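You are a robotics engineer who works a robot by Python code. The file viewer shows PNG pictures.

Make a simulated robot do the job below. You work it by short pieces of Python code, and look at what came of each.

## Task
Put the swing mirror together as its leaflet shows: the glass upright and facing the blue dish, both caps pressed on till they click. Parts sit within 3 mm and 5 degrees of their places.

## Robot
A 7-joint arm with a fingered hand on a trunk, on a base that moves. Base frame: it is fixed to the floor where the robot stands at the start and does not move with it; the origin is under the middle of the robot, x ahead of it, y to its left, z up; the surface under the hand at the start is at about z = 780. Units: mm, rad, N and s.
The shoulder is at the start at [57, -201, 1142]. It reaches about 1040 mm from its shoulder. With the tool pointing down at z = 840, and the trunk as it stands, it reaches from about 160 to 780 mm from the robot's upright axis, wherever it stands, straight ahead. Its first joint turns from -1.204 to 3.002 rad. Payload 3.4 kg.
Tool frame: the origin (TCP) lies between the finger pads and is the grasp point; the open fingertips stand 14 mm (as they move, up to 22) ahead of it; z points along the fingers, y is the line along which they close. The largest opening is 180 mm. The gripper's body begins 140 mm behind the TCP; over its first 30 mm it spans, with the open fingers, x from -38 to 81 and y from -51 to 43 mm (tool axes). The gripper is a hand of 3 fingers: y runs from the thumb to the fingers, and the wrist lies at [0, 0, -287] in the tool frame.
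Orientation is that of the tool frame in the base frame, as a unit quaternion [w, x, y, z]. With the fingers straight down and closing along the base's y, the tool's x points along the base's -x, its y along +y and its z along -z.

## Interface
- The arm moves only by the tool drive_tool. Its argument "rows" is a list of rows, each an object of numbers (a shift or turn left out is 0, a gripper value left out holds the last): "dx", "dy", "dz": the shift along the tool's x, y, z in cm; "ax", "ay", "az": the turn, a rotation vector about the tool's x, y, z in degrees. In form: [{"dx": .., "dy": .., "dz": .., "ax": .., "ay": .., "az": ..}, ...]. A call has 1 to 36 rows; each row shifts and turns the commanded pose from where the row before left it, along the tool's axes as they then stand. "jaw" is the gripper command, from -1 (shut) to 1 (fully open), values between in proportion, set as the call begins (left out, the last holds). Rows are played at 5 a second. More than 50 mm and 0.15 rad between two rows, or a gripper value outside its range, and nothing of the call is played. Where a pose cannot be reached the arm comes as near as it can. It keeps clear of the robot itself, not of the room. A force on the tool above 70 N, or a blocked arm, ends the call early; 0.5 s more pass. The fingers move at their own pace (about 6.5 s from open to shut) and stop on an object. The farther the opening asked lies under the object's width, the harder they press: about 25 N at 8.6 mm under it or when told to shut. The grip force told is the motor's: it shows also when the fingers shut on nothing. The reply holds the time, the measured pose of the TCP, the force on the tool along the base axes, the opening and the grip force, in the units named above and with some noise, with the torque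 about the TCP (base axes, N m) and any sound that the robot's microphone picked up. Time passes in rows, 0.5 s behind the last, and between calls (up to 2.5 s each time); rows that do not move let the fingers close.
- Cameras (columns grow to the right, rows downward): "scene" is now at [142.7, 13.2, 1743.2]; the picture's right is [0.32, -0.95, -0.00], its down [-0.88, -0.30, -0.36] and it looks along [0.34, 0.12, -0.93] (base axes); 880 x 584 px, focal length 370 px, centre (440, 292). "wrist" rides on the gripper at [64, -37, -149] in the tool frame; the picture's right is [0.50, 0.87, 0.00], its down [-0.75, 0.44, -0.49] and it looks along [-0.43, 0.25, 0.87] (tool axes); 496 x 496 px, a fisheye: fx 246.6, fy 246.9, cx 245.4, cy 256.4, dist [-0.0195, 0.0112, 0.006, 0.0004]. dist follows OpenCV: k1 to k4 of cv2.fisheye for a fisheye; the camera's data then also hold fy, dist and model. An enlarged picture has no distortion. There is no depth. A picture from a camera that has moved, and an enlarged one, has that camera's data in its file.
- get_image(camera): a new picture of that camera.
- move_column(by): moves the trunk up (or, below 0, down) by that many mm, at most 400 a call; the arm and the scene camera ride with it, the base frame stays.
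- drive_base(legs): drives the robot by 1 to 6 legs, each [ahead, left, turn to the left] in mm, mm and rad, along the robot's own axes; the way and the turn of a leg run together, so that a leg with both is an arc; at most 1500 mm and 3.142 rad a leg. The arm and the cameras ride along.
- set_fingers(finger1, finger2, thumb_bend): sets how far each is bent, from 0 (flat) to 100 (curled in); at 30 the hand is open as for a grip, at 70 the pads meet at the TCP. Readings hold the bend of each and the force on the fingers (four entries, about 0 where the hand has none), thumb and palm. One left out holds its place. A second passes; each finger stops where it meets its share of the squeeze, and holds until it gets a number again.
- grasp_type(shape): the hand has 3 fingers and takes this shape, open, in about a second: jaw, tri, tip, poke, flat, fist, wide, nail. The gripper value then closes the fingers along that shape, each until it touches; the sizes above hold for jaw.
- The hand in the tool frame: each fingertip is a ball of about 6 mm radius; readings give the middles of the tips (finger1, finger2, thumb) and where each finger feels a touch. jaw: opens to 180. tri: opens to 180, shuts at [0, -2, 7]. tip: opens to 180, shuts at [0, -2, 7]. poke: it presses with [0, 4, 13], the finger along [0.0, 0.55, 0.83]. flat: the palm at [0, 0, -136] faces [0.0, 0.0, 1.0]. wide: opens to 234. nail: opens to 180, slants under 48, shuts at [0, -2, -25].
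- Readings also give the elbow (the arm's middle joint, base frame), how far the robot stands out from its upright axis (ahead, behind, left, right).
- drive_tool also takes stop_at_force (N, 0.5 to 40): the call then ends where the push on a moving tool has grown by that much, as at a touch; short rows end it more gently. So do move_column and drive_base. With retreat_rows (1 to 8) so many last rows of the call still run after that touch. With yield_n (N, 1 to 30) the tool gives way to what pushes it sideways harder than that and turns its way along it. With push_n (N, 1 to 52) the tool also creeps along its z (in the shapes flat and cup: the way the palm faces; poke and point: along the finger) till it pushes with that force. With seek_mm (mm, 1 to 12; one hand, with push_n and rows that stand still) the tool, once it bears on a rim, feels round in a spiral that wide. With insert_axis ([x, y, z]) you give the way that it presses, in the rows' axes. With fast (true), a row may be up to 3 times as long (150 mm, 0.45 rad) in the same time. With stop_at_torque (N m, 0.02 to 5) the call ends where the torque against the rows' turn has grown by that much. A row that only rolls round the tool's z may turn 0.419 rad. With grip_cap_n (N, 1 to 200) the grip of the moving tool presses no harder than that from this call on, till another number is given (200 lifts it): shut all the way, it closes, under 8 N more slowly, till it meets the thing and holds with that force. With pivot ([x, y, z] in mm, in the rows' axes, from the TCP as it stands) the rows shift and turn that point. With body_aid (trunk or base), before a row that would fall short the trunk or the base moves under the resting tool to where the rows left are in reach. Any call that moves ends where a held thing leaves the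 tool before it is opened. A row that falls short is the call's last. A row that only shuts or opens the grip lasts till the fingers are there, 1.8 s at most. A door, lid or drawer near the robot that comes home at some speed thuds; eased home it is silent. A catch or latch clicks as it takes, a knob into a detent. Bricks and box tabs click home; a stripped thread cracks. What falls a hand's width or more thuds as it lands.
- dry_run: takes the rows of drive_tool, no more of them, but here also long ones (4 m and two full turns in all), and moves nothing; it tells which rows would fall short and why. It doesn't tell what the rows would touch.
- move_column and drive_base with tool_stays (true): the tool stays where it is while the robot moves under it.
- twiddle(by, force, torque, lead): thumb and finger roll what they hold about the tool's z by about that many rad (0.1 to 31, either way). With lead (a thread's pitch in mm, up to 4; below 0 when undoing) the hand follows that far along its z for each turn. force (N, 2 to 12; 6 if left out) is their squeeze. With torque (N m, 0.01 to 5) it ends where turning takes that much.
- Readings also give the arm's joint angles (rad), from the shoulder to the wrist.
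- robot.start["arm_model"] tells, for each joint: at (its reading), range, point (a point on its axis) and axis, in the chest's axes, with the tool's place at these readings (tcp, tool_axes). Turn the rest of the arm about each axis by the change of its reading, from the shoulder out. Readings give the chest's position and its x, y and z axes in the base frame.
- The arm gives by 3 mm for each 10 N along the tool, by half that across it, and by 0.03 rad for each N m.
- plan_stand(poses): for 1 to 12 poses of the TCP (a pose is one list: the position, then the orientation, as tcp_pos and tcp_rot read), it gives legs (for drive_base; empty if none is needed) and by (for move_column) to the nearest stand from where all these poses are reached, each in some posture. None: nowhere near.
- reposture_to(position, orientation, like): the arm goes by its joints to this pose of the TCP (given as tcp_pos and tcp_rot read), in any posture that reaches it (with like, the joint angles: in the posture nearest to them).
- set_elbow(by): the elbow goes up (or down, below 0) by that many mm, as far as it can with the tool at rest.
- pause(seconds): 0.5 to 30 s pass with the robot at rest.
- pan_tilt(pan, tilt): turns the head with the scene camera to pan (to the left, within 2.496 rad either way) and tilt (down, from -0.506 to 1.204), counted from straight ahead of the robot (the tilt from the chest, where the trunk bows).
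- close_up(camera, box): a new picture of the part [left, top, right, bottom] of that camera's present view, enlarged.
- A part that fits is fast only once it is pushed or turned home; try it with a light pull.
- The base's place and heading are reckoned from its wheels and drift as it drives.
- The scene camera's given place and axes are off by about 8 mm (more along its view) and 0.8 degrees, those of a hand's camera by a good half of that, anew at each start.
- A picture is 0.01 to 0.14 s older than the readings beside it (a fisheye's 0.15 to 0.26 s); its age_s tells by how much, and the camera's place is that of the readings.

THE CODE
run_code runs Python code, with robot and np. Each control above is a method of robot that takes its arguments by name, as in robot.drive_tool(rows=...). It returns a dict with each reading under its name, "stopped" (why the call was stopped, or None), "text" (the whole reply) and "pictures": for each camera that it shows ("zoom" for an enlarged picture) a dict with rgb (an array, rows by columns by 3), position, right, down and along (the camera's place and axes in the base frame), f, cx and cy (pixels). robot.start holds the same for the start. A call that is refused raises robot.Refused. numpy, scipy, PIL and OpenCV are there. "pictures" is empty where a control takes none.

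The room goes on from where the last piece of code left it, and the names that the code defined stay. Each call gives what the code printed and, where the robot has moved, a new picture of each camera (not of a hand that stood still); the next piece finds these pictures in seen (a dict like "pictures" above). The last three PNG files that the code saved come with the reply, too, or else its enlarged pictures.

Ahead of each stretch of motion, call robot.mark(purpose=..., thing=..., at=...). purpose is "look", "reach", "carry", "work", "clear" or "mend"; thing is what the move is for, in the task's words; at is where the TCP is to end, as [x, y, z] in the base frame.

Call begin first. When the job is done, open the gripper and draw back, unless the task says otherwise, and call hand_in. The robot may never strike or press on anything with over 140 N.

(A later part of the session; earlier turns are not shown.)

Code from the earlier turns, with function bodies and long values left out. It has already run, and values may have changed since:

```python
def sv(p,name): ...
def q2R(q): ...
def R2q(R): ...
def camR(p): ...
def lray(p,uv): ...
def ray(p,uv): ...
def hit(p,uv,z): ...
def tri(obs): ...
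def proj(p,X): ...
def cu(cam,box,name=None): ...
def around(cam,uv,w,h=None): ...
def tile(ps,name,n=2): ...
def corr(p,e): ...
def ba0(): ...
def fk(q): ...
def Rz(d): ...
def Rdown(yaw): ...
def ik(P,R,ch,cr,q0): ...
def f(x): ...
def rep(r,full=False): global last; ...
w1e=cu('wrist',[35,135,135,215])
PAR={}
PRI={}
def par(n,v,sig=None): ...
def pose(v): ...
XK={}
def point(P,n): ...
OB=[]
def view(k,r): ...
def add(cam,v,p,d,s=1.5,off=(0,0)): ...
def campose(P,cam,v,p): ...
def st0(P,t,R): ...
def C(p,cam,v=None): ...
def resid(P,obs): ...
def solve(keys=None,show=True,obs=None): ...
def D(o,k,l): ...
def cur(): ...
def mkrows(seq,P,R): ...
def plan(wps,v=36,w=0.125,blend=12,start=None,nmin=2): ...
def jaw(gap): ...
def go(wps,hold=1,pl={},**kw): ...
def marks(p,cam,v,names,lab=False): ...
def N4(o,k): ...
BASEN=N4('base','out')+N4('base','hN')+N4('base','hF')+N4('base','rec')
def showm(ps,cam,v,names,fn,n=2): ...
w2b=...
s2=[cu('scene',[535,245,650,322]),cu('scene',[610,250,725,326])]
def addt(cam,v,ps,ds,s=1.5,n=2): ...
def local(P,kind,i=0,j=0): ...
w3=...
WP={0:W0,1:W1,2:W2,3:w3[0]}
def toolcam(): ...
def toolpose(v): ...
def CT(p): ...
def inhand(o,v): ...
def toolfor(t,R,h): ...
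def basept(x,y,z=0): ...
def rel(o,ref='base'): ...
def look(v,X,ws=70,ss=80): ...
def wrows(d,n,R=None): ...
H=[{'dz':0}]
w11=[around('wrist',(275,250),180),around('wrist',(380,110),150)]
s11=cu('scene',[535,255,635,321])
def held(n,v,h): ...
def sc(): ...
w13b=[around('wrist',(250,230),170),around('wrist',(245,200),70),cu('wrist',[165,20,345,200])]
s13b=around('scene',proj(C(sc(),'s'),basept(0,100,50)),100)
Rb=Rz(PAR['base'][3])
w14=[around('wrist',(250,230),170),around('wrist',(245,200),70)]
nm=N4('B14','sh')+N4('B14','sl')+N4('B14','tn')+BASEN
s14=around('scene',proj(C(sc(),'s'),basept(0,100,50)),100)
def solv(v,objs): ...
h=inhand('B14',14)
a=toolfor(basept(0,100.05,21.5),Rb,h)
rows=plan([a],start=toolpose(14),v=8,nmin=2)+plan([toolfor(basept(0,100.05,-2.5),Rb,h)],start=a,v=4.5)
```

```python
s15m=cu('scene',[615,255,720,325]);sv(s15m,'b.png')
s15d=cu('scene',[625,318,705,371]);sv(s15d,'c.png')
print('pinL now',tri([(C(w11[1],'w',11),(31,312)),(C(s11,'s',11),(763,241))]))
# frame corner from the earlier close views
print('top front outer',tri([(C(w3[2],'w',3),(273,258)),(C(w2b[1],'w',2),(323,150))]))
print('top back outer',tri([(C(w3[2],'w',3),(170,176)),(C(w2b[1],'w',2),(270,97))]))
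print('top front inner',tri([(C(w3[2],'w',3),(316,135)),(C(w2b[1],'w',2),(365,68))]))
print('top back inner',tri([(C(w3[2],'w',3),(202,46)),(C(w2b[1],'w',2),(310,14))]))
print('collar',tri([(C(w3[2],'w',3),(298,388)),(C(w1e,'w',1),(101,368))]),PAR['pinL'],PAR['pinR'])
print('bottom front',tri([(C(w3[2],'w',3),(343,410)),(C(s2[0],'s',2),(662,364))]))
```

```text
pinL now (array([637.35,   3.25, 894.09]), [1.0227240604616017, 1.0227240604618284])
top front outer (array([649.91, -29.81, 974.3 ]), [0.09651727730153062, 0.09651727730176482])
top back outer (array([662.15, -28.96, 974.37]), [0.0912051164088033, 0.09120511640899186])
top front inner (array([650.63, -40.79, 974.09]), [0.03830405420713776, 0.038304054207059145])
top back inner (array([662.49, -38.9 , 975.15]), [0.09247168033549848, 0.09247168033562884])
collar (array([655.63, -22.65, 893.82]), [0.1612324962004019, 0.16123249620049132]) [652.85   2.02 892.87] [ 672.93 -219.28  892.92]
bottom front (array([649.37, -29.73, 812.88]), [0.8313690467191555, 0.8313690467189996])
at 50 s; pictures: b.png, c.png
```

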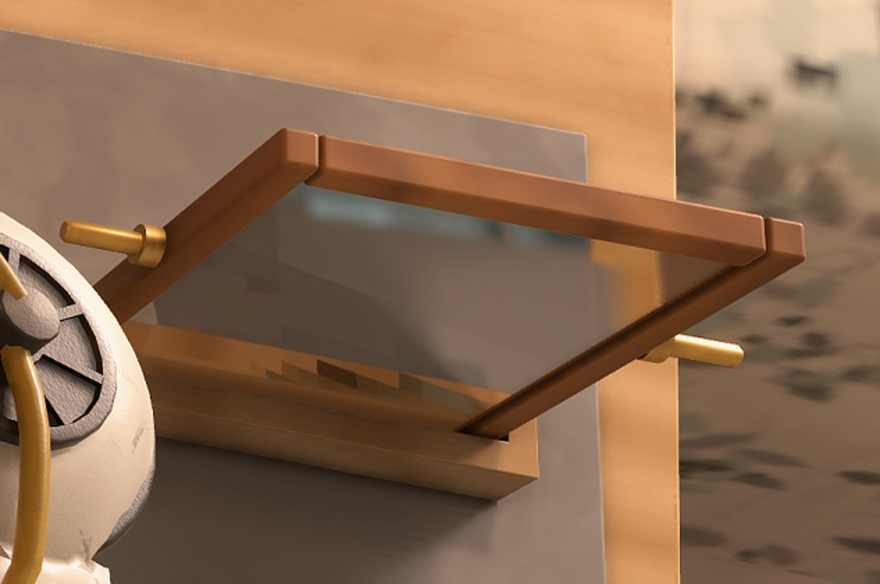

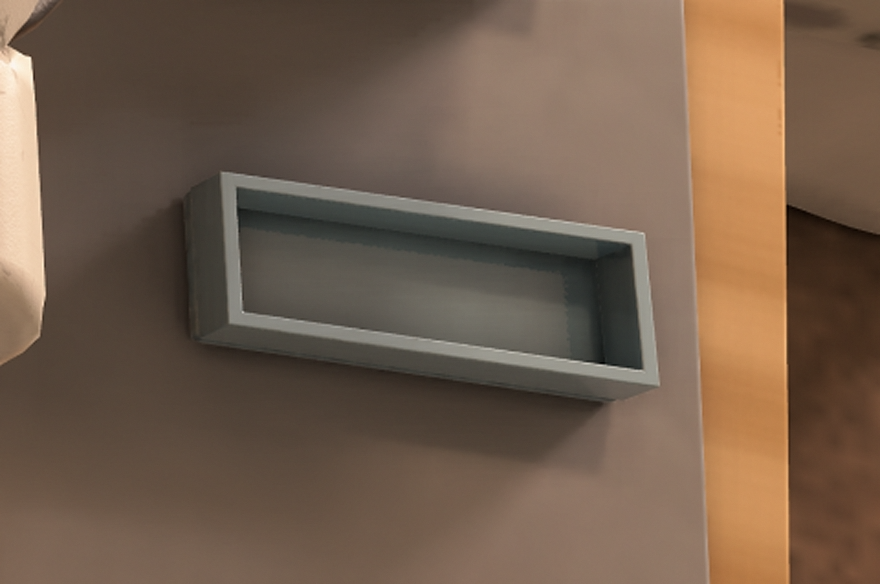

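```python
par('msh',[111.1,6.3,79.8,81.5,86.3,68.5],[.5,.5,.7,.7,.7,1])
XK['pin']=lambda P,i,j:[0,j*P['msh'][0],0]
XK['col']=lambda P,i,j:[0,j*P['msh'][4],0]
XK['mt']=lambda P,i,j:[i*P['msh'][1],j*P['msh'][2],P['msh'][3]]
XK['mj']=lambda P,i,j:[i*P['msh'][1],j*P['msh'][5],P['msh'][3]]
def MN(o): return [(o,k,0,j) for k in('pin','col') for j in(-1,1)]+N4(o,'mt')+N4(o,'mj')
par('M',[650,-107,893,6.7,0,0],[99,99,1,99,3,.5])
add('s',15,s15m,{('M','pin',0,1):(66,230),('M','pin',0,-1):(741,356),**D('M','mt',{(1,1):(283,128),(-1,1):(283,163),(1,-1):(802,224),(-1,-1):(805,259)})},2.5)
add('w',11,w11[1],{('M','pin',0,1):(31,312)},2);add('s',11,s11,{('M','pin',0,1):(763,241)},2.5)
par('dish2',PAR['dish']+[-10,-2,0,1.5],[99,99,.7,99])
add('s',15,s15d,D('dish2','rim',{(1,1):(220,171),(1,-1):(645,233),(-1,-1):(659,386),(-1,1):(229,323)}))
add('w',11,w11[1],D('dish2','rim',{(1,1):(232,265),(-1,1):(275,304)}))
solve(['M','dish2','s15'],obs=[o for o in OB if o[1] in(11,15)])
def mpt(o,x,y,z):
    t,R=pose(PAR[o]);return t+R@np.array([x,y,z])
gM=mpt('M',2,0,68);yM=PAR['M'][3];print(gM)
P,R=cur()
robot.mark(purpose='clear',thing='second post',at=[float(P[0]-3),float(P[1]+2),1000])
rep(robot.drive_tool(rows=H*3,jaw=jaw(86)))
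if last['finger_gap']>35:
    robot.mark(purpose='reach',thing='mirror',at=gM.tolist())
    P,R=cur()
    go([([P[0]-3,P[1]+2,1005],R),([gM[0]-12,gM[1]+70,1025],90+yM),([gM[0],gM[1],1008],90+yM)],hold=2,pl=dict(blend=12,v=42))
    view(16,last);W16=robot.get_image(camera='wrist')['pictures']['wrist'];WP[16]=W16
    w16=[around('wrist',proj(C(W16,'w'),mpt('M',0,j*85,45)),110) for j in(-1,1)]
    showm(w16,'w',16,MN('M'),'a.png')
    for k,j in(('PN',-1),('PF',1)): par(k,np.r_[basept(0,j*100),PAR['base'][3],0,0],[1,1,.5,3,3,3])
    s16=[around('scene',proj(C(sc(),'s'),basept(10,j*95,60)),100) for j in(-1,1)]
    showm(s16,'s',16,BASEN+N4('PN','sh')+N4('PN','sl')+N4('PF','sh')+N4('PF','sl'),'b.png',1)
```

```text
cost 15.0 n 66 bad []
M [ 651.21 -107.98  892.84    7.05   -0.12   -0.04] +- [0.73 0.58 0.83 0.25 0.51 0.26]
dish2 [ 533.49 -172.78  810.07   10.32] +- [0.64 0.61 0.74 0.2 ]
[ 653.05 -107.69  960.85]
t 52.6 stop None P [552.6, 474.8, 894.8] ypr [48.81 -0.3   4.27] F [-0.2, 0.5, 0.0] T [0.02, -0.01, 0.0] gap 85.9 gf 0.1
   q [1.335, 0.045, -1.354, 1.077, -1.827, 1.604, 1.716] chest [10.3, 328.5, 1263.9] tips [[42.8, 25.2, 8.1], [-42.3, 24.1, 7.1], [-0.1, -48.7, 6.8]] ff [0.0, 0.1, 0.0, 0.0, 0.0, 0.1] bend [51.0, 51.0, 51.0]
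   > mean force: [-0.11, -0.09, 0.19]
   > joints allow a turn about the tool's z of: [1.571, -4.712]
21 rows
t 57.6 stop None P [654.7, -107.9, 1007.2] ypr [96.97 -0.28  0.55] F [0.2, 0.4, -1.1] T [-0.04, 0.01, 0.01] gap 85.9 gf 0.0
   q [1.522, 0.857, -1.278, 0.892, -1.763, 1.73, -0.108] chest [10.5, 323.2, 1263.7] tips [[42.8, 25.2, 8.1], [-42.3, 24.1, 7.1], [-0.1, -48.7, 6.8]] ff [0.0, 0.0, 0.0, 0.0, 0.1, 0.0] bend [51.0, 51.0, 51.0]
   > mean force: [-0.2, -0.48, 0.14]
   > joints allow a turn about the tool's z of: [3.142, -2.793]
0 {('M', 'pin', 0, -1): (230, 209), ('M', 'col', 0, -1): (182, 291), ('M', 'mt', -1, -1): (257, 340), ('M', 'mt', 1, -1): (211, 309), ('M', 'mj', -1, -1): (226, 388), ('M', 'mj', 1, -1): (181, 358)}
1 {('M', 'pin', 0, 1): (741, 214), ('M', 'col', 0, 1): (777, 153), ('M', 'mt', -1, 1): (778, 327), ('M', 'mt', 1, 1): (726, 305), ('M', 'mj', -1, 1): (801, 292), ('M', 'mj', 1, 1): (748, 269)}
0 {('base', 'out', -1, -1): (363, 505), ('base', 'out', 1, -1): (656, 323), ('base', 'hN', -1, -1): (383, 414), ('base', 'hN', -1, 1): (357, 377), ('base', 'hN', 1, -1): (444, 376), ('base', 'hN', 1, 1): (419, 340), ('base', 'rec', -1, -1): (400, 226), ('base', 'rec', 1, -1): (505, 163), ('PN', 'sh', -1, -1): (392, 423), ('PN', 'sh', -1, 1): (353, 366), ('PN', 'sh', 1, -1): (449, 387), ('PN', 'sh', 1, 1): (409, 331), ('PN', 'sl', -1, -1): (437, 313), ('PN', 'sl', -1, 1): (392, 250), ('PN', 'sl', 1, -1): (501, 274), ('PN', 'sl', 1, 1): (455, 211)}
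1 {('base', 'out', -1, 1): (272, 939), ('base', 'out', 1, 1): (552, 781), ('base', 'hF', -1, -1): (384, 988), ('base', 'hF', -1, 1): (361, 955), ('base', 'hF', 1, -1): (443, 954), ('base', 'hF', 1, 1): (421, 922), ('base', 'rec', -1, 1): (542, 1010), ('base', 'rec', 1, 1): (645, 950), ('PF', 'sh', -1, -1): (393, 996), ('PF', 'sh', -1, 1): (357, 945), ('PF', 'sh', 1, -1): (447, 964), ('PF', 'sh', 1, 1): (412, 914), ('PF', 'sl', -1, -1): (401, 846), ('PF', 'sl', -1, 1): (361, 790), ('PF', 'sl', 1, -1): (462, 811), ('PF', 'sl', 1, 1): (422, 756)}
at 58 s; pictures: scene, wrist, a.png, b.png
```

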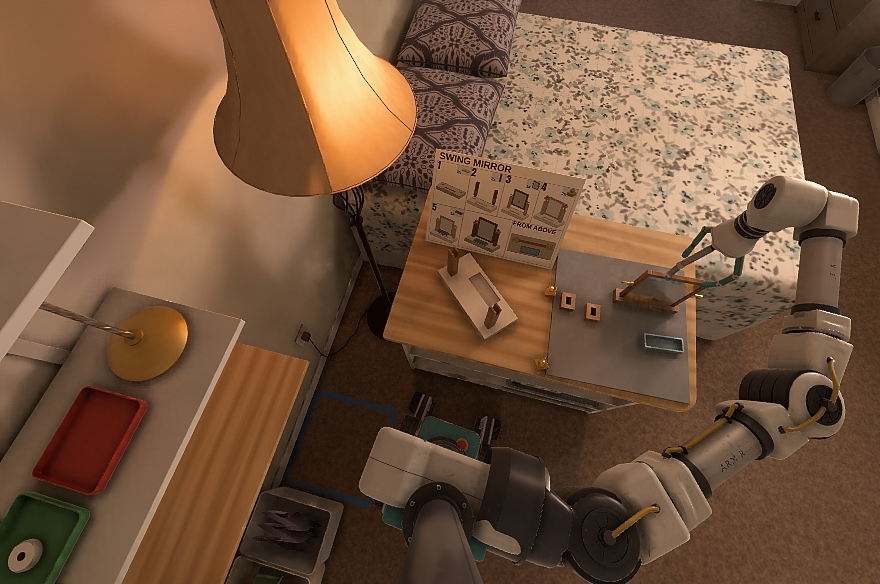

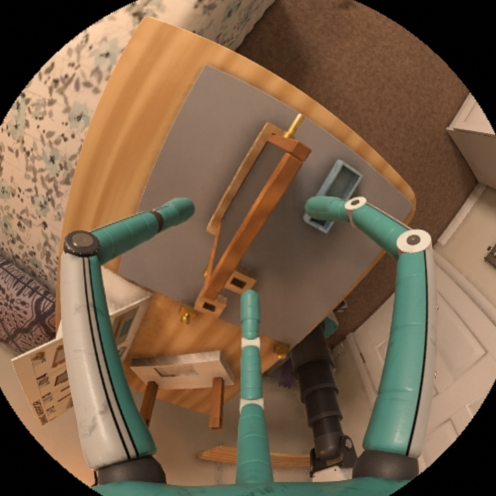

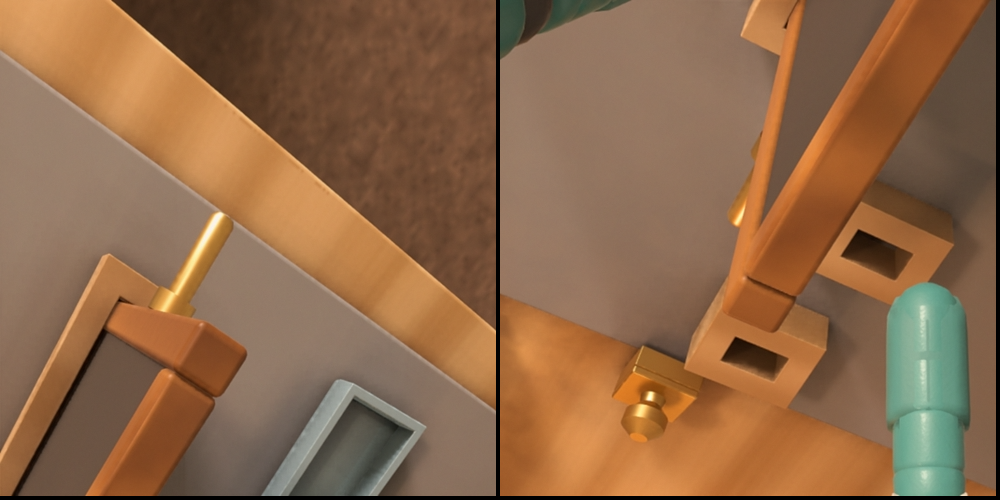

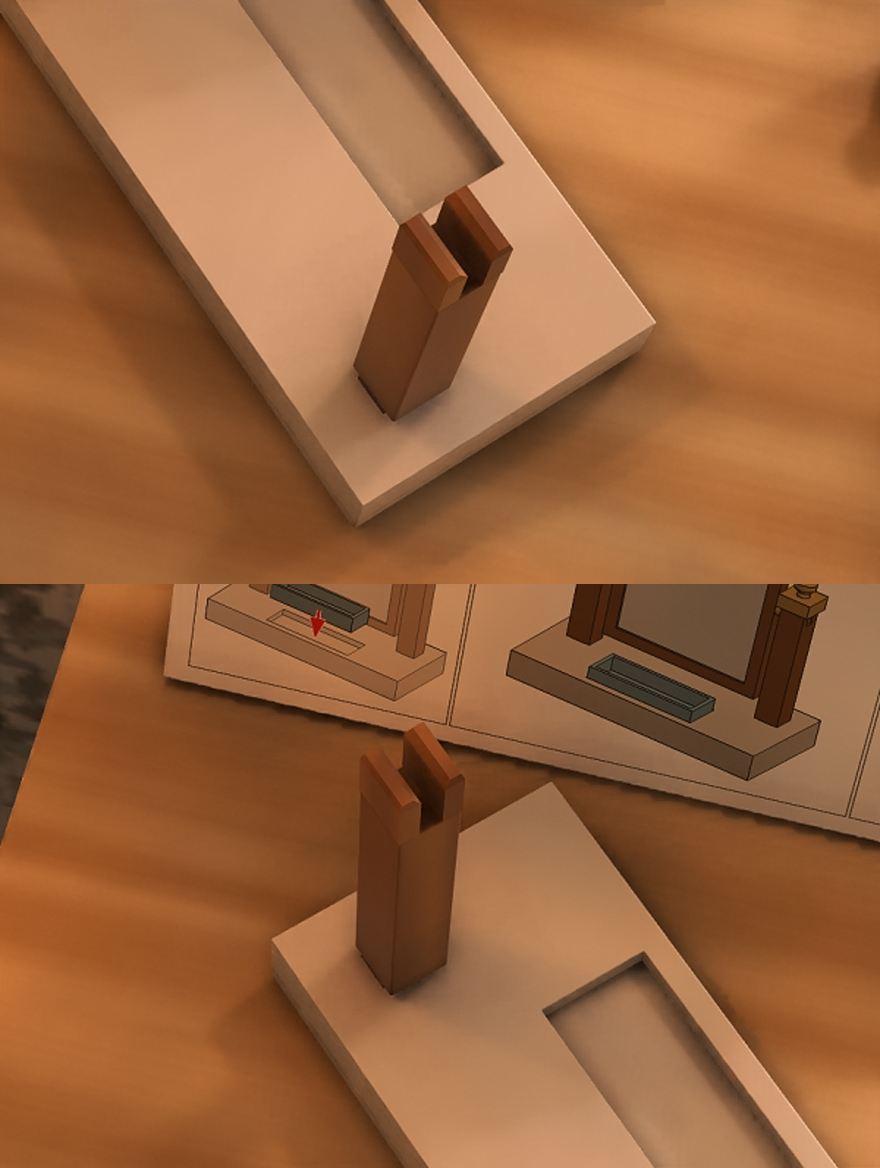

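```python
addt('w',16,w16,[{('M','pin',0,-1):(224,217),**D('M','mt',{(-1,-1):(247,353),(1,-1):(200,321)}),**D('M','mj',{(-1,-1):(217,399),(1,-1):(171,368)}),**D('dish2','rim',{(1,-1):(353,382),(-1,-1):(427,427)})},
 {('M','pin',0,1):(736,220),**D('M','mt',{(-1,1):(774,332),(1,1):(722,310)}),**D('M','mj',{(-1,1):(796,297),(1,1):(745,275)}),('c2b','knob'):(638,436),**D('c2b','ct',{(1,1):(612,399),(-1,-1):(699,397)})}],2)
addt('s',16,s16,[{**D('base','out',{(-1,-1):(363,505),(1,-1):(656,323)}),**D('PN','sh',{(-1,-1):(393,422),(-1,1):(352,366),(1,-1):(450,386)}),**D('PN','sl',{(-1,-1):(437,311),(-1,1):(391,248),(1,-1):(501,272)})},
 {**D('base','out',{(-1,1):(271,939),(1,1):(552,781)}),**D('PF','sh',{(-1,-1):(392,996),(-1,1):(356,945),(1,-1):(447,964)}),**D('PF','sl',{(-1,-1):(399,846),(-1,1):(358,790),(1,-1):(461,811)})}],n=1)
PRI['w16']=PRI['w13']
solve(['M','dish2','c2b','PN','PF','w16','s16','s15','msh'],obs=[o for o in OB if o[1] in(11,15,16)])
print(rel('PN'),rel('PF'),inhand('M',16))
gM=mpt('M',1.5,0,67.5);yM=PAR['M'][3]
rows=plan([(gM,90+yM)],start=toolpose(16),v=14)
rep(robot.drive_tool(rows=rows,jaw=jaw(80)))
view(17,last);w17=[around('wrist',(250,230),200)];WP[17]=w17[0];showm(w17,'w',17,MN('M'),'a.png',1)
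s17=around('scene',proj(C(sc(),'s'),gM),110);sv(s17,'b.png')
```

```text
cost 22.5 n 128 bad []
M [ 651.23 -106.96  893.84    7.11   -0.13   -0.08] +- [0.47 0.4  0.58 0.12 0.27 0.17]
dish2 [ 534.04 -172.23  810.19   10.38] +- [0.5  0.49 0.66 0.2 ]
c2b [592.75 172.61 798.44   5.09  -1.42 -17.96] +- [0.26 0.25 0.49 0.75 1.08 1.1 ]
PN [422.22 321.84 811.25 -38.42   0.24  -0.11] +- [0.4  0.37 0.49 0.73 0.2  0.19]
PF [547.84 477.52 811.25 -38.67  -0.11  -0.19] +- [0.45 0.39 0.49 0.79 0.22 0.21]
msh [110.93   6.35  79.14  81.17  86.3   67.99] +- [0.3  0.15 0.26 0.5  0.7  0.31]
(array([  0.21, -99.9 ,   0.03]), array([ 0.56,  0.12, -0.24])) (array([ -0.09, 100.14,   0.02]), array([ 0.31, -0.2 , -0.08])) (array([ -1.76,   1.86, 112.85]), array([[-0.  , -1.  , -0.  ],
       [-1.  ,  0.  ,  0.01],
       [-0.01,  0.  , -1.  ]]))
t 59.2 stop None P [651.7, -104.0, 962.3] ypr [96.89  0.16  0.01] F [-0.2, -0.3, -0.3] T [-0.02, 0.04, -0.02] gap 79.2 gf 0.0
   q [1.447, 0.874, -1.281, 0.932, -1.761, 1.649, -0.084] chest [10.5, 323.1, 1263.7] tips [[40.3, 23.7, 6.8], [-39.7, 22.6, 6.4], [-0.3, -45.9, 6.9]] ff [0.1, 0.1, 0.1, 0.1, 0.1, 0.1] bend [52.0, 52.0, 53.0]
   > joints allow a turn about the tool's z of: [3.142, -2.793]
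0 {('M', 'pin', 0, 1): (138, 401), ('M', 'col', 0, -1): (360, 24), ('M', 'col', 0, 1): (158, 367), ('M', 'mt', -1, -1): (438, 66), ('M', 'mt', -1, 1): (154, 486), ('M', 'mt', 1, -1): (395, 36), ('M', 'mt', 1, 1): (122, 473), ('M', 'mj', -1, -1): (408, 110), ('M', 'mj', -1, 1): (167, 466), ('M', 'mj', 1, -1): (366, 82), ('M', 'mj', 1, 1): (135, 453)}
at 59 s; pictures: scene, wrist, a.png, b.png
```

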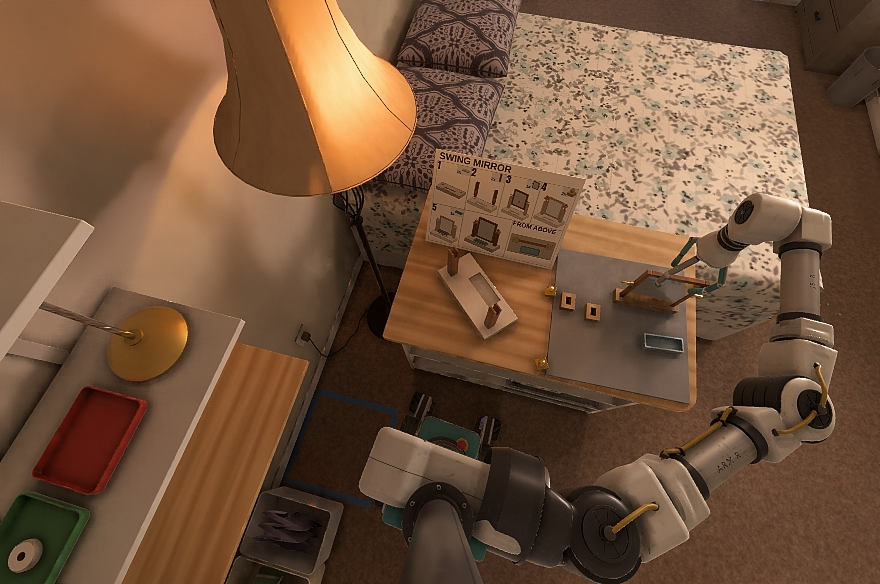

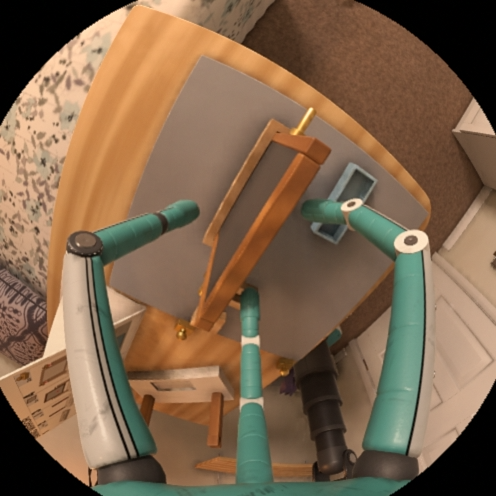

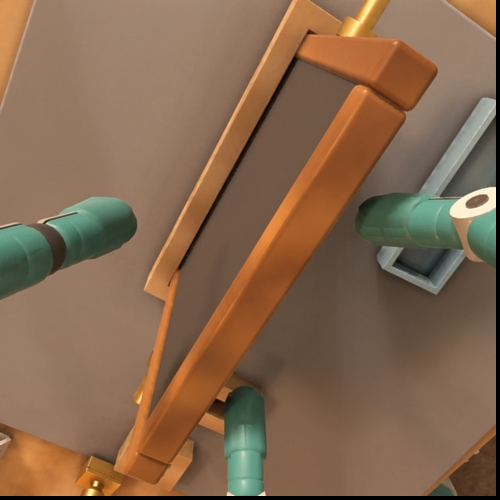

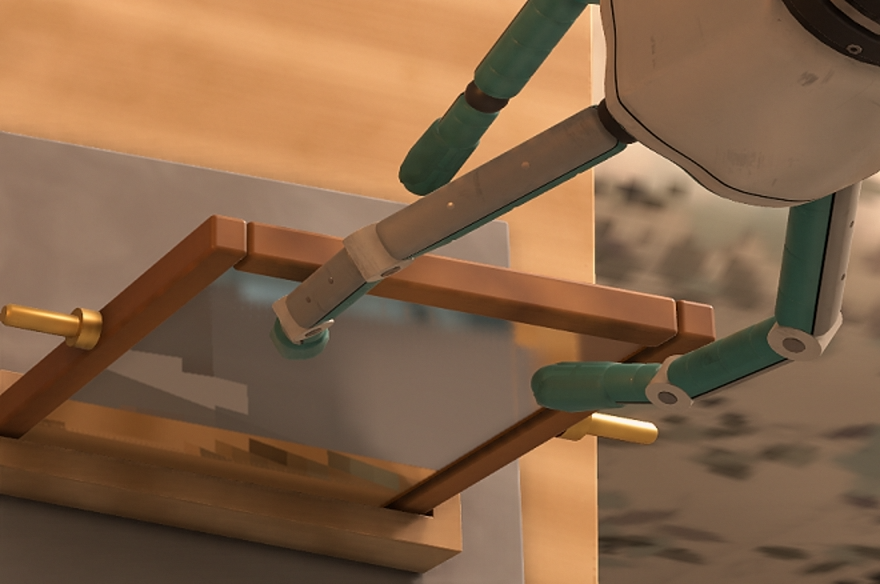

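```python
rep(robot.drive_tool(rows=[{'dx':0.1,'dz':0.07}]*2,jaw=jaw(48)))
rep(robot.set_fingers(finger1=66,finger2=66,thumb_bend=73))
view(18,last);w18=[around('wrist',(260,215),240)];WP[18]=w18[0];showm(w18,'w',18,MN('M'),'a.png',1)
s18=around('scene',proj(C(sc(),'s'),gM-[0,0,30]),110);showm([s18],'s',18,MN('M'),'b.png',1)
```

```text
t 60.1 stop None P [653.3, -107.1, 960.4] ypr [96.89  0.08  0.09] F [0.7, 0.1, 0.2] T [-0.02, -0.03, -0.04] gap 44.1 gf 0.0
   q [1.443, 0.873, -1.281, 0.925, -1.761, 1.644, -0.091] chest [10.4, 323.1, 1263.7] tips [[20.9, 12.0, 6.0], [-22.0, 13.0, 6.5], [-0.2, -26.1, 6.5]] ff [0.0, 0.0, 0.0, 0.1, 0.0, 0.1] bend [62.0, 62.0, 60.0]
   > joints allow a turn about the tool's z of: [3.142, -2.793]
t 61.6 stop None P [653.6, -107.6, 960.8] ypr [96.89  0.09 -0.08] F [-0.1, -0.8, 0.1] T [0.04, -0.11, 0.03] gap 6.6 gf 15.4
   q [1.443, 0.874, -1.279, 0.927, -1.761, 1.644, -0.091] chest [10.4, 323.2, 1263.7] tips [[14.8, 6.6, 6.8], [-14.0, 5.9, 6.7], [0.2, -9.4, 7.7]] ff [7.6, 7.7, 0.0, 0.1, 15.2, 0.0] bend [66.0, 66.0, 70.0]
   > mean force: [-0.1, 0.11, 0.24]
   > touch: [[15.1, 3.7, 4.7], [-14.5, 3.3, 6.3], [0.6, -6.0, 8.5]]
0 {('M', 'pin', 0, -1): (337, 75), ('M', 'pin', 0, 1): (138, 410), ('M', 'col', 0, -1): (305, 129), ('M', 'col', 0, 1): (153, 385), ('M', 'mt', -1, -1): (363, 162), ('M', 'mt', -1, 1): (149, 475), ('M', 'mt', 1, -1): (331, 139), ('M', 'mt', 1, 1): (125, 466), ('M', 'mj', -1, -1): (340, 195), ('M', 'mj', -1, 1): (159, 461), ('M', 'mj', 1, -1): (309, 174), ('M', 'mj', 1, 1): (135, 451)}
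0 {('M', 'pin', 0, -1): (707, 399), ('M', 'pin', 0, 1): (58, 279), ('M', 'col', 0, -1): (634, 385), ('M', 'col', 0, 1): (129, 292), ('M', 'mt', -1, -1): (769, 306), ('M', 'mt', -1, 1): (267, 215), ('M', 'mt', 1, -1): (767, 271), ('M', 'mt', 1, 1): (267, 181), ('M', 'mj', -1, -1): (733, 300), ('M', 'mj', -1, 1): (302, 222), ('M', 'mj', 1, -1): (731, 265), ('M', 'mj', 1, 1): (302, 187)}
at 62 s; pictures: scene, wrist, a.png, b.png
```

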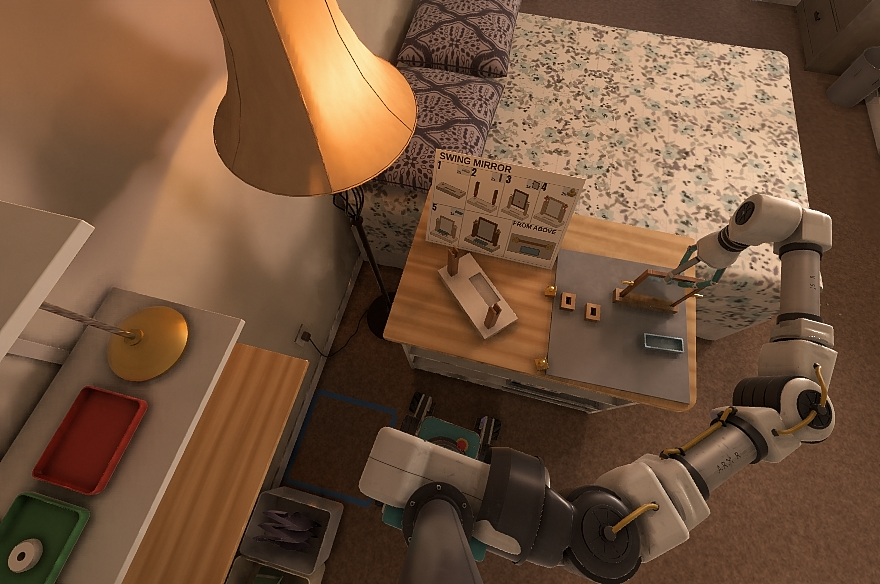

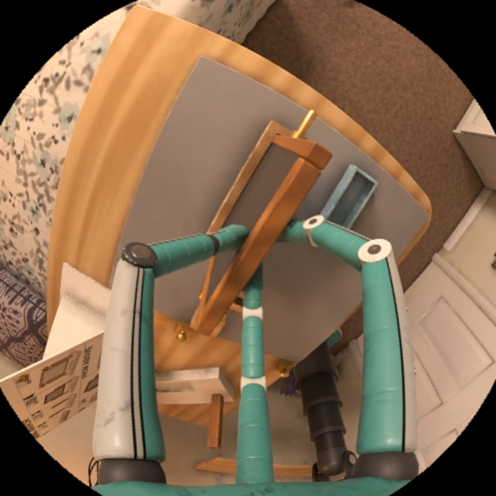

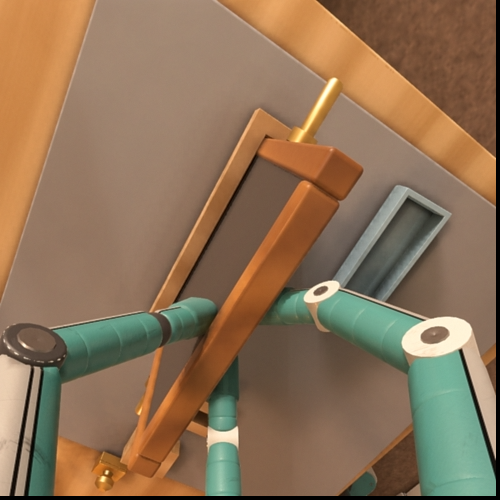

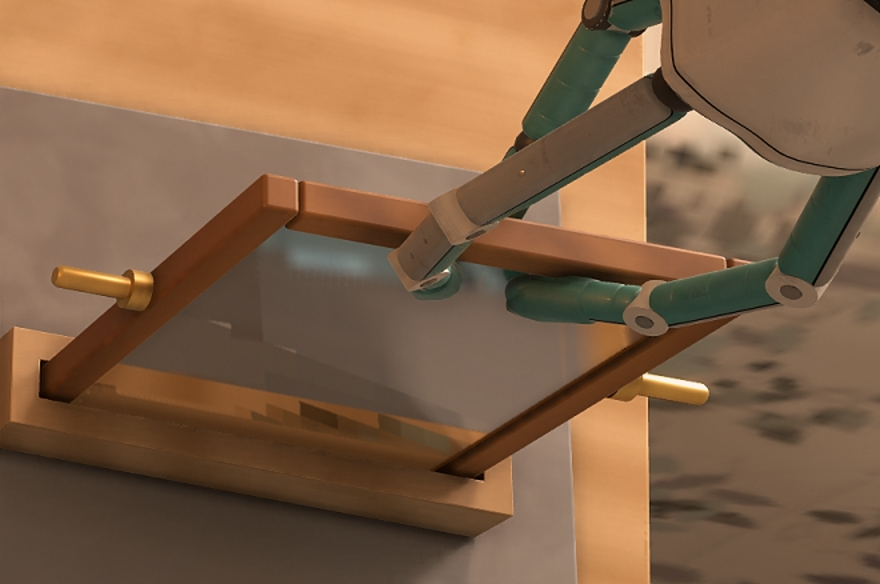

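```python
hM=inhand('M',18);hM=(hM[0]+[0,-1.5,0],hM[1]);print(hM)
Rm=Rz(PAR['base'][3]+180)
P,R=cur()
robot.mark(purpose='carry',thing='mirror',at=toolfor(basept(0,0,119.5),Rm,hM)[0].tolist())
a=toolfor(basept(115,-10,160),Rm,hM);b=toolfor(basept(42,0,157),Rm,hM)
go([(P+[0,0,68],R),a,b],hold=2,pl=dict(blend=12,v=30))
def wr(): return robot.get_image(camera='wrist')['pictures']['wrist']
PP=N4('PN','sl')+N4('PF','sl')
def mlook(v,o,h):
    view(v,last);WP[v]=wr();held(o,v,h)
    w=[around('wrist',proj(C(WP[v],'w'),(mpt(o,0,j*90,35)+basept(0,j*100,130))/2),130 if j<0 else 100) for j in(-1,1)]
    showm(w,'w',v,MN(o)+PP+N4('base','out'),'a.png')
    s_=[around('scene',proj(C(sc(),'s'),(mpt(o,0,j*90,35)+basept(0,-j*100,100))/2),100) for j in(-1,1)]
    showm(s_,'s',v,MN(o)+PP+N4('base','out'),'b.png',1);return w,s_
def mlook(v,o,h):
    view(v,last);WP[v]=wr();held(o,v,h)
    w=[around('wrist',proj(C(WP[v],'w'),(mpt(o,0,j*90,35)+basept(0,-j*100,130))/2),120 if j<0 else 100) for j in(-1,1)]
    showm(w,'w',v,MN(o)+PP+N4('base','out'),'a.png')
    s_=[around('scene',proj(C(sc(),'s'),(mpt(o,0,j*90,35)+basept(0,-j*100,100))/2),100) for j in(-1,1)]
    showm(s_,'s',v,MN(o)+PP+N4('base','out'),'b.png',1);return w,s_
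w19,s19=mlook(19,'M19',hM)
```

```text
(array([ 0.69, -0.76, 66.12]), array([[-0., -1.,  0.],
       [-1.,  0.,  0.],
       [-0., -0., -1.]]))
28 rows
t 67.3 stop None P [513.1, 371.2, 1033.5] ypr [-129.07   -0.15    0.05] F [0.2, 0.6, -3.1] T [0.03, 0.02, 0.01] gap 7.0 gf 14.7
   q [1.567, 0.312, -1.37, 1.484, -1.62, 1.763, -1.297] chest [10.5, 327.1, 1263.8] tips [[14.4, 5.6, 6.9], [-13.9, 4.3, 7.5], [-0.1, -11.3, 9.1]] ff [7.1, 7.1, 0.0, 0.1, 14.5, 0.0] bend [66.0, 66.0, 69.0]
   > mean force: [-0.17, -0.06, -3.6]
   > touch: [[15.0, 0.9, 7.9], [-14.3, 1.3, 8.1], [0.6, -8.3, 8.8]]
   > joints allow a turn about the tool's z of: [4.363, -1.571]
0 {('M19', 'pin', 0, -1): (294, 300), ('M19', 'col', 0, -1): (246, 381), ('M19', 'mt', -1, -1): (332, 430), ('M19', 'mt', 1, -1): (283, 396), ('M19', 'mj', -1, -1): (298, 480), ('M19', 'mj', 1, -1): (250, 448), ('PF', 'sl', -1, -1): (116, 286), ('PF', 'sl', -1, 1): (150, 210), ('PF', 'sl', 1, -1): (172, 324), ('PF', 'sl', 1, 1): (208, 253), ('base', 'out', -1, 1): (114, 202), ('base', 'out', 1, 1): (306, 343)}
1 {('M19', 'pin', 0, 1): (818, 311), ('M19', 'col', 0, 1): (860, 239), ('M19', 'mt', -1, 1): (847, 495), ('M19', 'mt', 1, 1): (778, 469), ('M19', 'mj', -1, 1): (875, 454), ('M19', 'mj', 1, 1): (805, 426), ('PN', 'sl', -1, -1): (675, 135), ('PN', 'sl', -1, 1): (707, 64), ('PN', 'sl', 1, -1): (757, 171), ('PN', 'sl', 1, 1): (791, 103), ('base', 'out', 1, -1): (976, 129)}
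0 {('M19', 'pin', 0, -1): (469, 213), ('M19', 'col', 0, -1): (512, 272), ('M19', 'mt', -1, -1): (565, 140), ('M19', 'mt', 1, -1): (528, 160), ('M19', 'mj', -1, -1): (587, 169), ('M19', 'mj', -1, 1): (868, 534), ('M19', 'mj', 1, -1): (550, 189), ('M19', 'mj', 1, 1): (830, 557), ('PF', 'sl', -1, -1): (361, 395), ('PF', 'sl', -1, 1): (321, 339), ('PF', 'sl', 1, -1): (422, 360), ('PF', 'sl', 1, 1): (382, 304), ('base', 'out', -1, 1): (232, 487), ('base', 'out', 1, 1): (512, 329)}
1 {('M19', 'pin', 0, 1): (536, 878), ('M19', 'col', 0, 1): (486, 811), ('M19', 'mt', -1, 1): (539, 669), ('M19', 'mt', 1, 1): (501, 691), ('M19', 'mj', -1, 1): (515, 637), ('M19', 'mj', 1, 1): (477, 660), ('PN', 'sl', -1, -1): (370, 1000), ('PN', 'sl', -1, 1): (324, 937), ('PN', 'sl', 1, -1): (434, 961), ('PN', 'sl', 1, 1): (387, 898), ('base', 'out', 1, -1): (587, 1011)}
at 67 s; pictures: scene, wrist, a.png, b.png
```

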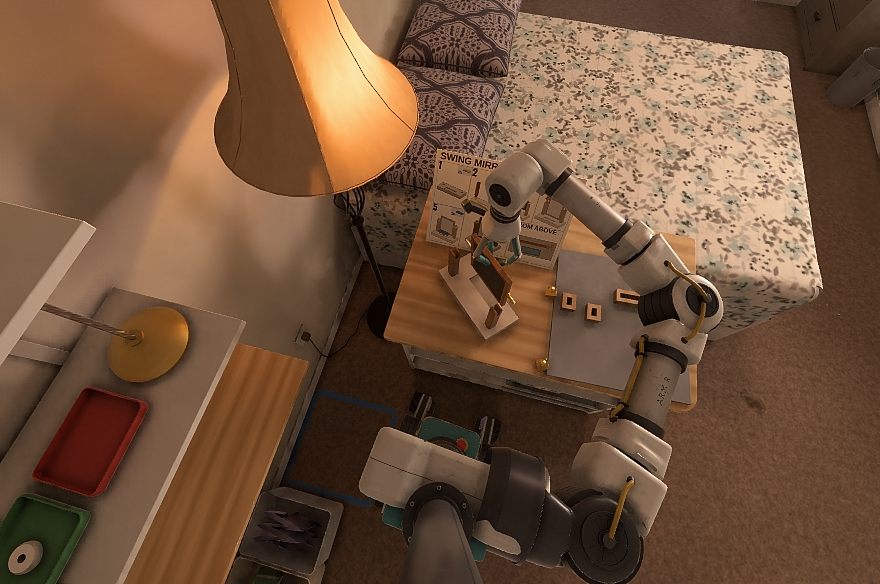

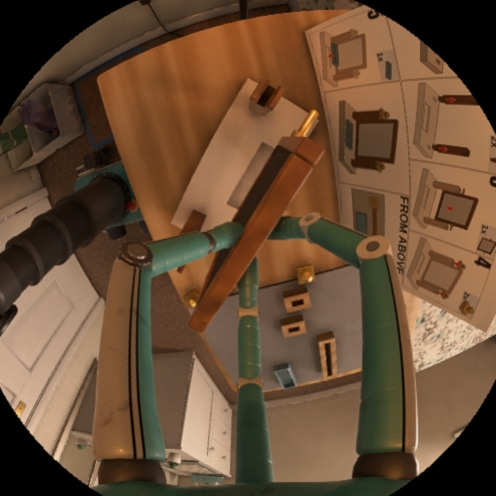

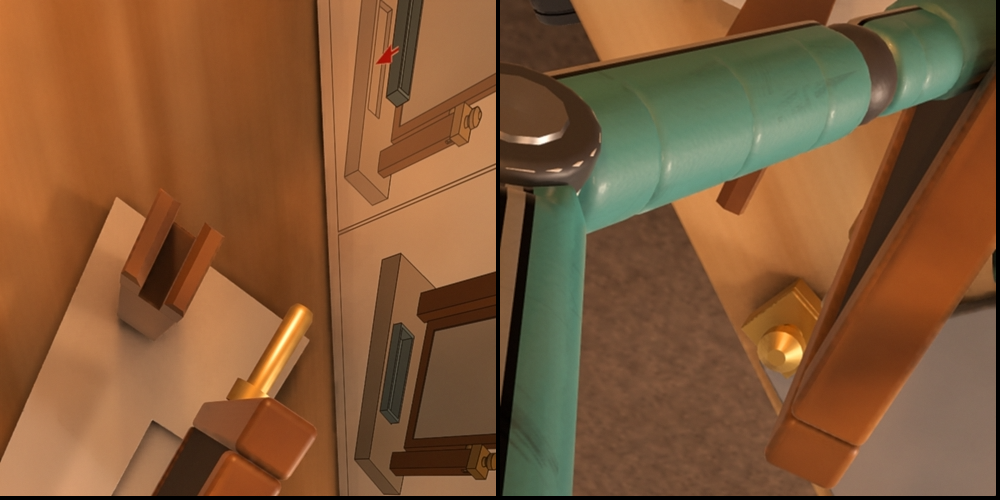

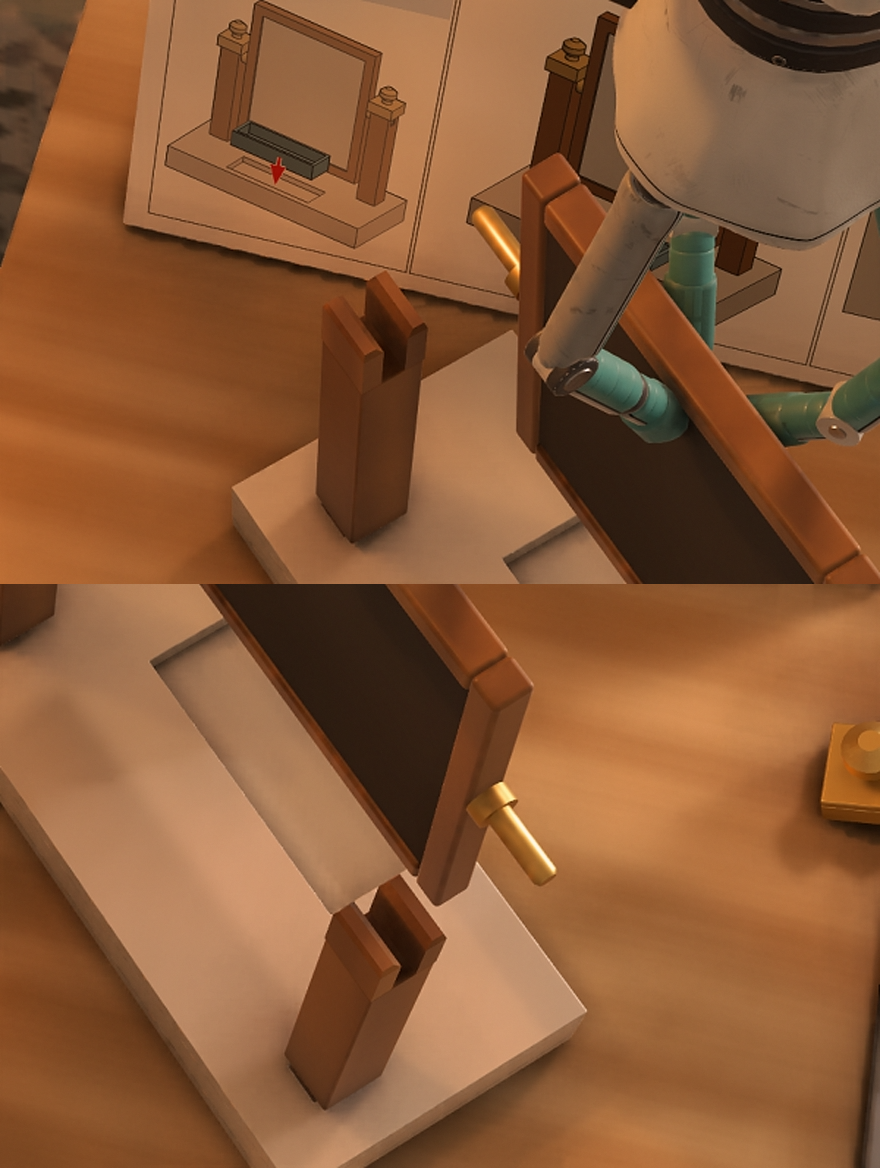

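```python
o='M19'
addt('w',19,w19,[{(o,'pin',0,-1):(304,309),**D(o,'mt',{(-1,-1):(318,432),(1,-1):(269,398)}),**D(o,'mj',{(-1,-1):(285,481),(1,-1):(235,448)}),**D('PF','sl',{(-1,-1):(119,282)}),**D('base','out',{(-1,1):(116,197),(1,1):(311,340)}),**D('base','rec',{(-1,1):(152,419)})},
 {**D(o,'mt',{(-1,1):(833,489),(1,1):(766,459)}),**D(o,'mj',{(-1,1):(859,446),(1,1):(790,416)})}],2)
addt('s',19,s19,[{(o,'pin',0,-1):(480,212),**D(o,'mt',{(-1,-1):(560,153),(1,-1):(523,173)}),**D(o,'mj',{(-1,-1):(582,182),(1,-1):(545,203)}),**D('PF','sl',{(-1,-1):(359,396),(-1,1):(319,340),(1,-1):(422,361)}),**D('base','out',{(-1,1):(231,488),(1,1):(512,330)})},
 {(o,'pin',0,1):(548,877),(o,'col',0,1):(496,809),**D(o,'mt',{(-1,1):(533,686),(1,1):(495,709)}),**D(o,'mj',{(-1,1):(509,653),(1,1):(471,677)}),**D('PN','sl',{(-1,-1):(370,1000),(-1,1):(323,936),(1,-1):(434,961)}),**D('base','out',{(1,-1):(587,1012)})}],n=1)
PRI['w19']=PRI['w13'];solv(19,[o]);print(rel(o),PAR['w19'],inhand(o,19))
for j in(-1,1): print(pose(PAR['base'])[1].T@(mpt(o,0,j*100,0)-PAR['base'][:3]))
q=C(w19[0],'w',19);Rb=Rz(PAR['base'][3])
print('slot',[Rb.T@(hit(q,uv,927.3)-PAR['base'][:3]) for uv in [(138,295),(159,309)]],'pin dia',np.linalg.norm(hit(q,(296,304),968)-hit(q,(313,315),968)))
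```

```text
cost 12.7 n 66 bad []
M19 [515.25 369.   966.07 141.06  -4.14  -2.47] +- [0.41 0.26 0.62 0.09 0.21 0.17]
(array([ 42.85,  -4.71, 154.85]), array([-179.83,   -4.77,    0.69])) [-0.82 -0.01  0.77 -0.   -0.   -0.  ] (array([ 0.39,  3.64, 66.82]), array([[-0.  , -1.  , -0.02],
       [-1.  ,  0.  , -0.08],
       [ 0.08,  0.02, -1.  ]]))
[ 42.56  95.28 156.03]
[  43.15 -104.71  153.67]
slot [array([ -4.35,  88.74, 116.08]), array([  4.36,  88.92, 116.08])] pin dia 6.234563572473865
at 67 s; pictures: none, as the robot has not moved
```

```python
hM=inhand('M19',19)
rows=plan([toolfor(basept(22,0,155),Rm,hM),toolfor(basept(0,0,150),Rm,hM)],start=toolpose(19),v=11,w=.04,blend=4)+H*2
rep(robot.drive_tool(rows=rows))
w20,s20=mlook(20,'M20',hM)
```

```text
t 69.6 stop None P [488.4, 398.9, 1029.5] ypr [-129.1    -0.76   -4.81] F [1.5, 0.0, -3.8] T [0.0, -0.02, -0.04] gap 7.0 gf 14.7
   q [1.536, 0.276, -1.354, 1.473, -1.569, 1.752, -1.262] chest [10.4, 327.4, 1263.8] tips [[14.4, 5.6, 6.9], [-13.8, 6.0, 7.3], [-0.1, -11.3, 9.1]] ff [7.2, 7.2, 0.0, 0.1, 14.4, 0.0] bend [66.0, 66.0, 69.0]
   > mean force: [0.08, -0.24, -3.26]
   > touch: [[15.0, 1.3, 8.9], [-13.9, 2.1, 9.3], [-0.5, -7.8, 7.9]]
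   > joints allow a turn about the tool's z of: [4.189, -1.571]
0 {('M20', 'pin', 0, -1): (236, 252), ('M20', 'col', 0, -1): (185, 337), ('M20', 'mt', -1, -1): (249, 380), ('M20', 'mt', 1, -1): (196, 344), ('M20', 'mj', -1, -1): (214, 433), ('M20', 'mj', 1, -1): (162, 399), ('PF', 'sl', -1, -1): (141, 317), ('PF', 'sl', -1, 1): (181, 245), ('PF', 'sl', 1, -1): (196, 353), ('PF', 'sl', 1, 1): (238, 285), ('base', 'out', -1, 1): (130, 217), ('base', 'out', 1, 1): (323, 354)}
1 {('M20', 'pin', 0, 1): (746, 263), ('M20', 'col', 0, 1): (789, 191), ('M20', 'mt', -1, 1): (742, 443), ('M20', 'mt', 1, 1): (674, 412), ('M20', 'mj', -1, 1): (770, 402), ('M20', 'mj', 1, 1): (700, 369), ('PN', 'sl', -1, -1): (733, 167), ('PN', 'sl', -1, 1): (769, 101), ('PN', 'sl', 1, -1): (810, 205), ('PN', 'sl', 1, 1): (849, 142), ('base', 'out', -1, -1): (731, 4)}
0 {('M20', 'pin', 0, -1): (414, 239), ('M20', 'col', 0, -1): (456, 298), ('M20', 'mt', -1, -1): (501, 172), ('M20', 'mt', 1, -1): (464, 192), ('M20', 'mj', -1, -1): (522, 200), ('M20', 'mj', -1, 1): (798, 570), ('M20', 'mj', 1, -1): (485, 221), ('PF', 'sl', -1, -1): (416, 368), ('PF', 'sl', -1, 1): (376, 313), ('PF', 'sl', 1, -1): (477, 333), ('PF', 'sl', 1, 1): (437, 278), ('base', 'out', -1, 1): (287, 461), ('base', 'out', 1, 1): (567, 303)}
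1 {('M20', 'pin', 0, 1): (476, 907), ('M20', 'col', 0, 1): (427, 840), ('M20', 'mt', -1, 1): (471, 702), ('M20', 'mt', 1, 1): (433, 725), ('M20', 'mj', -1, 1): (448, 670), ('M20', 'mj', 1, 1): (409, 693), ('PN', 'sl', -1, -1): (428, 972), ('PN', 'sl', -1, 1): (382, 909), ('PN', 'sl', 1, -1): (491, 932), ('PN', 'sl', 1, 1): (445, 870), ('base', 'out', -1, -1): (351, 1165), ('base', 'out', 1, -1): (644, 983)}
at 70 s; pictures: scene, wrist, a.png, b.png
```

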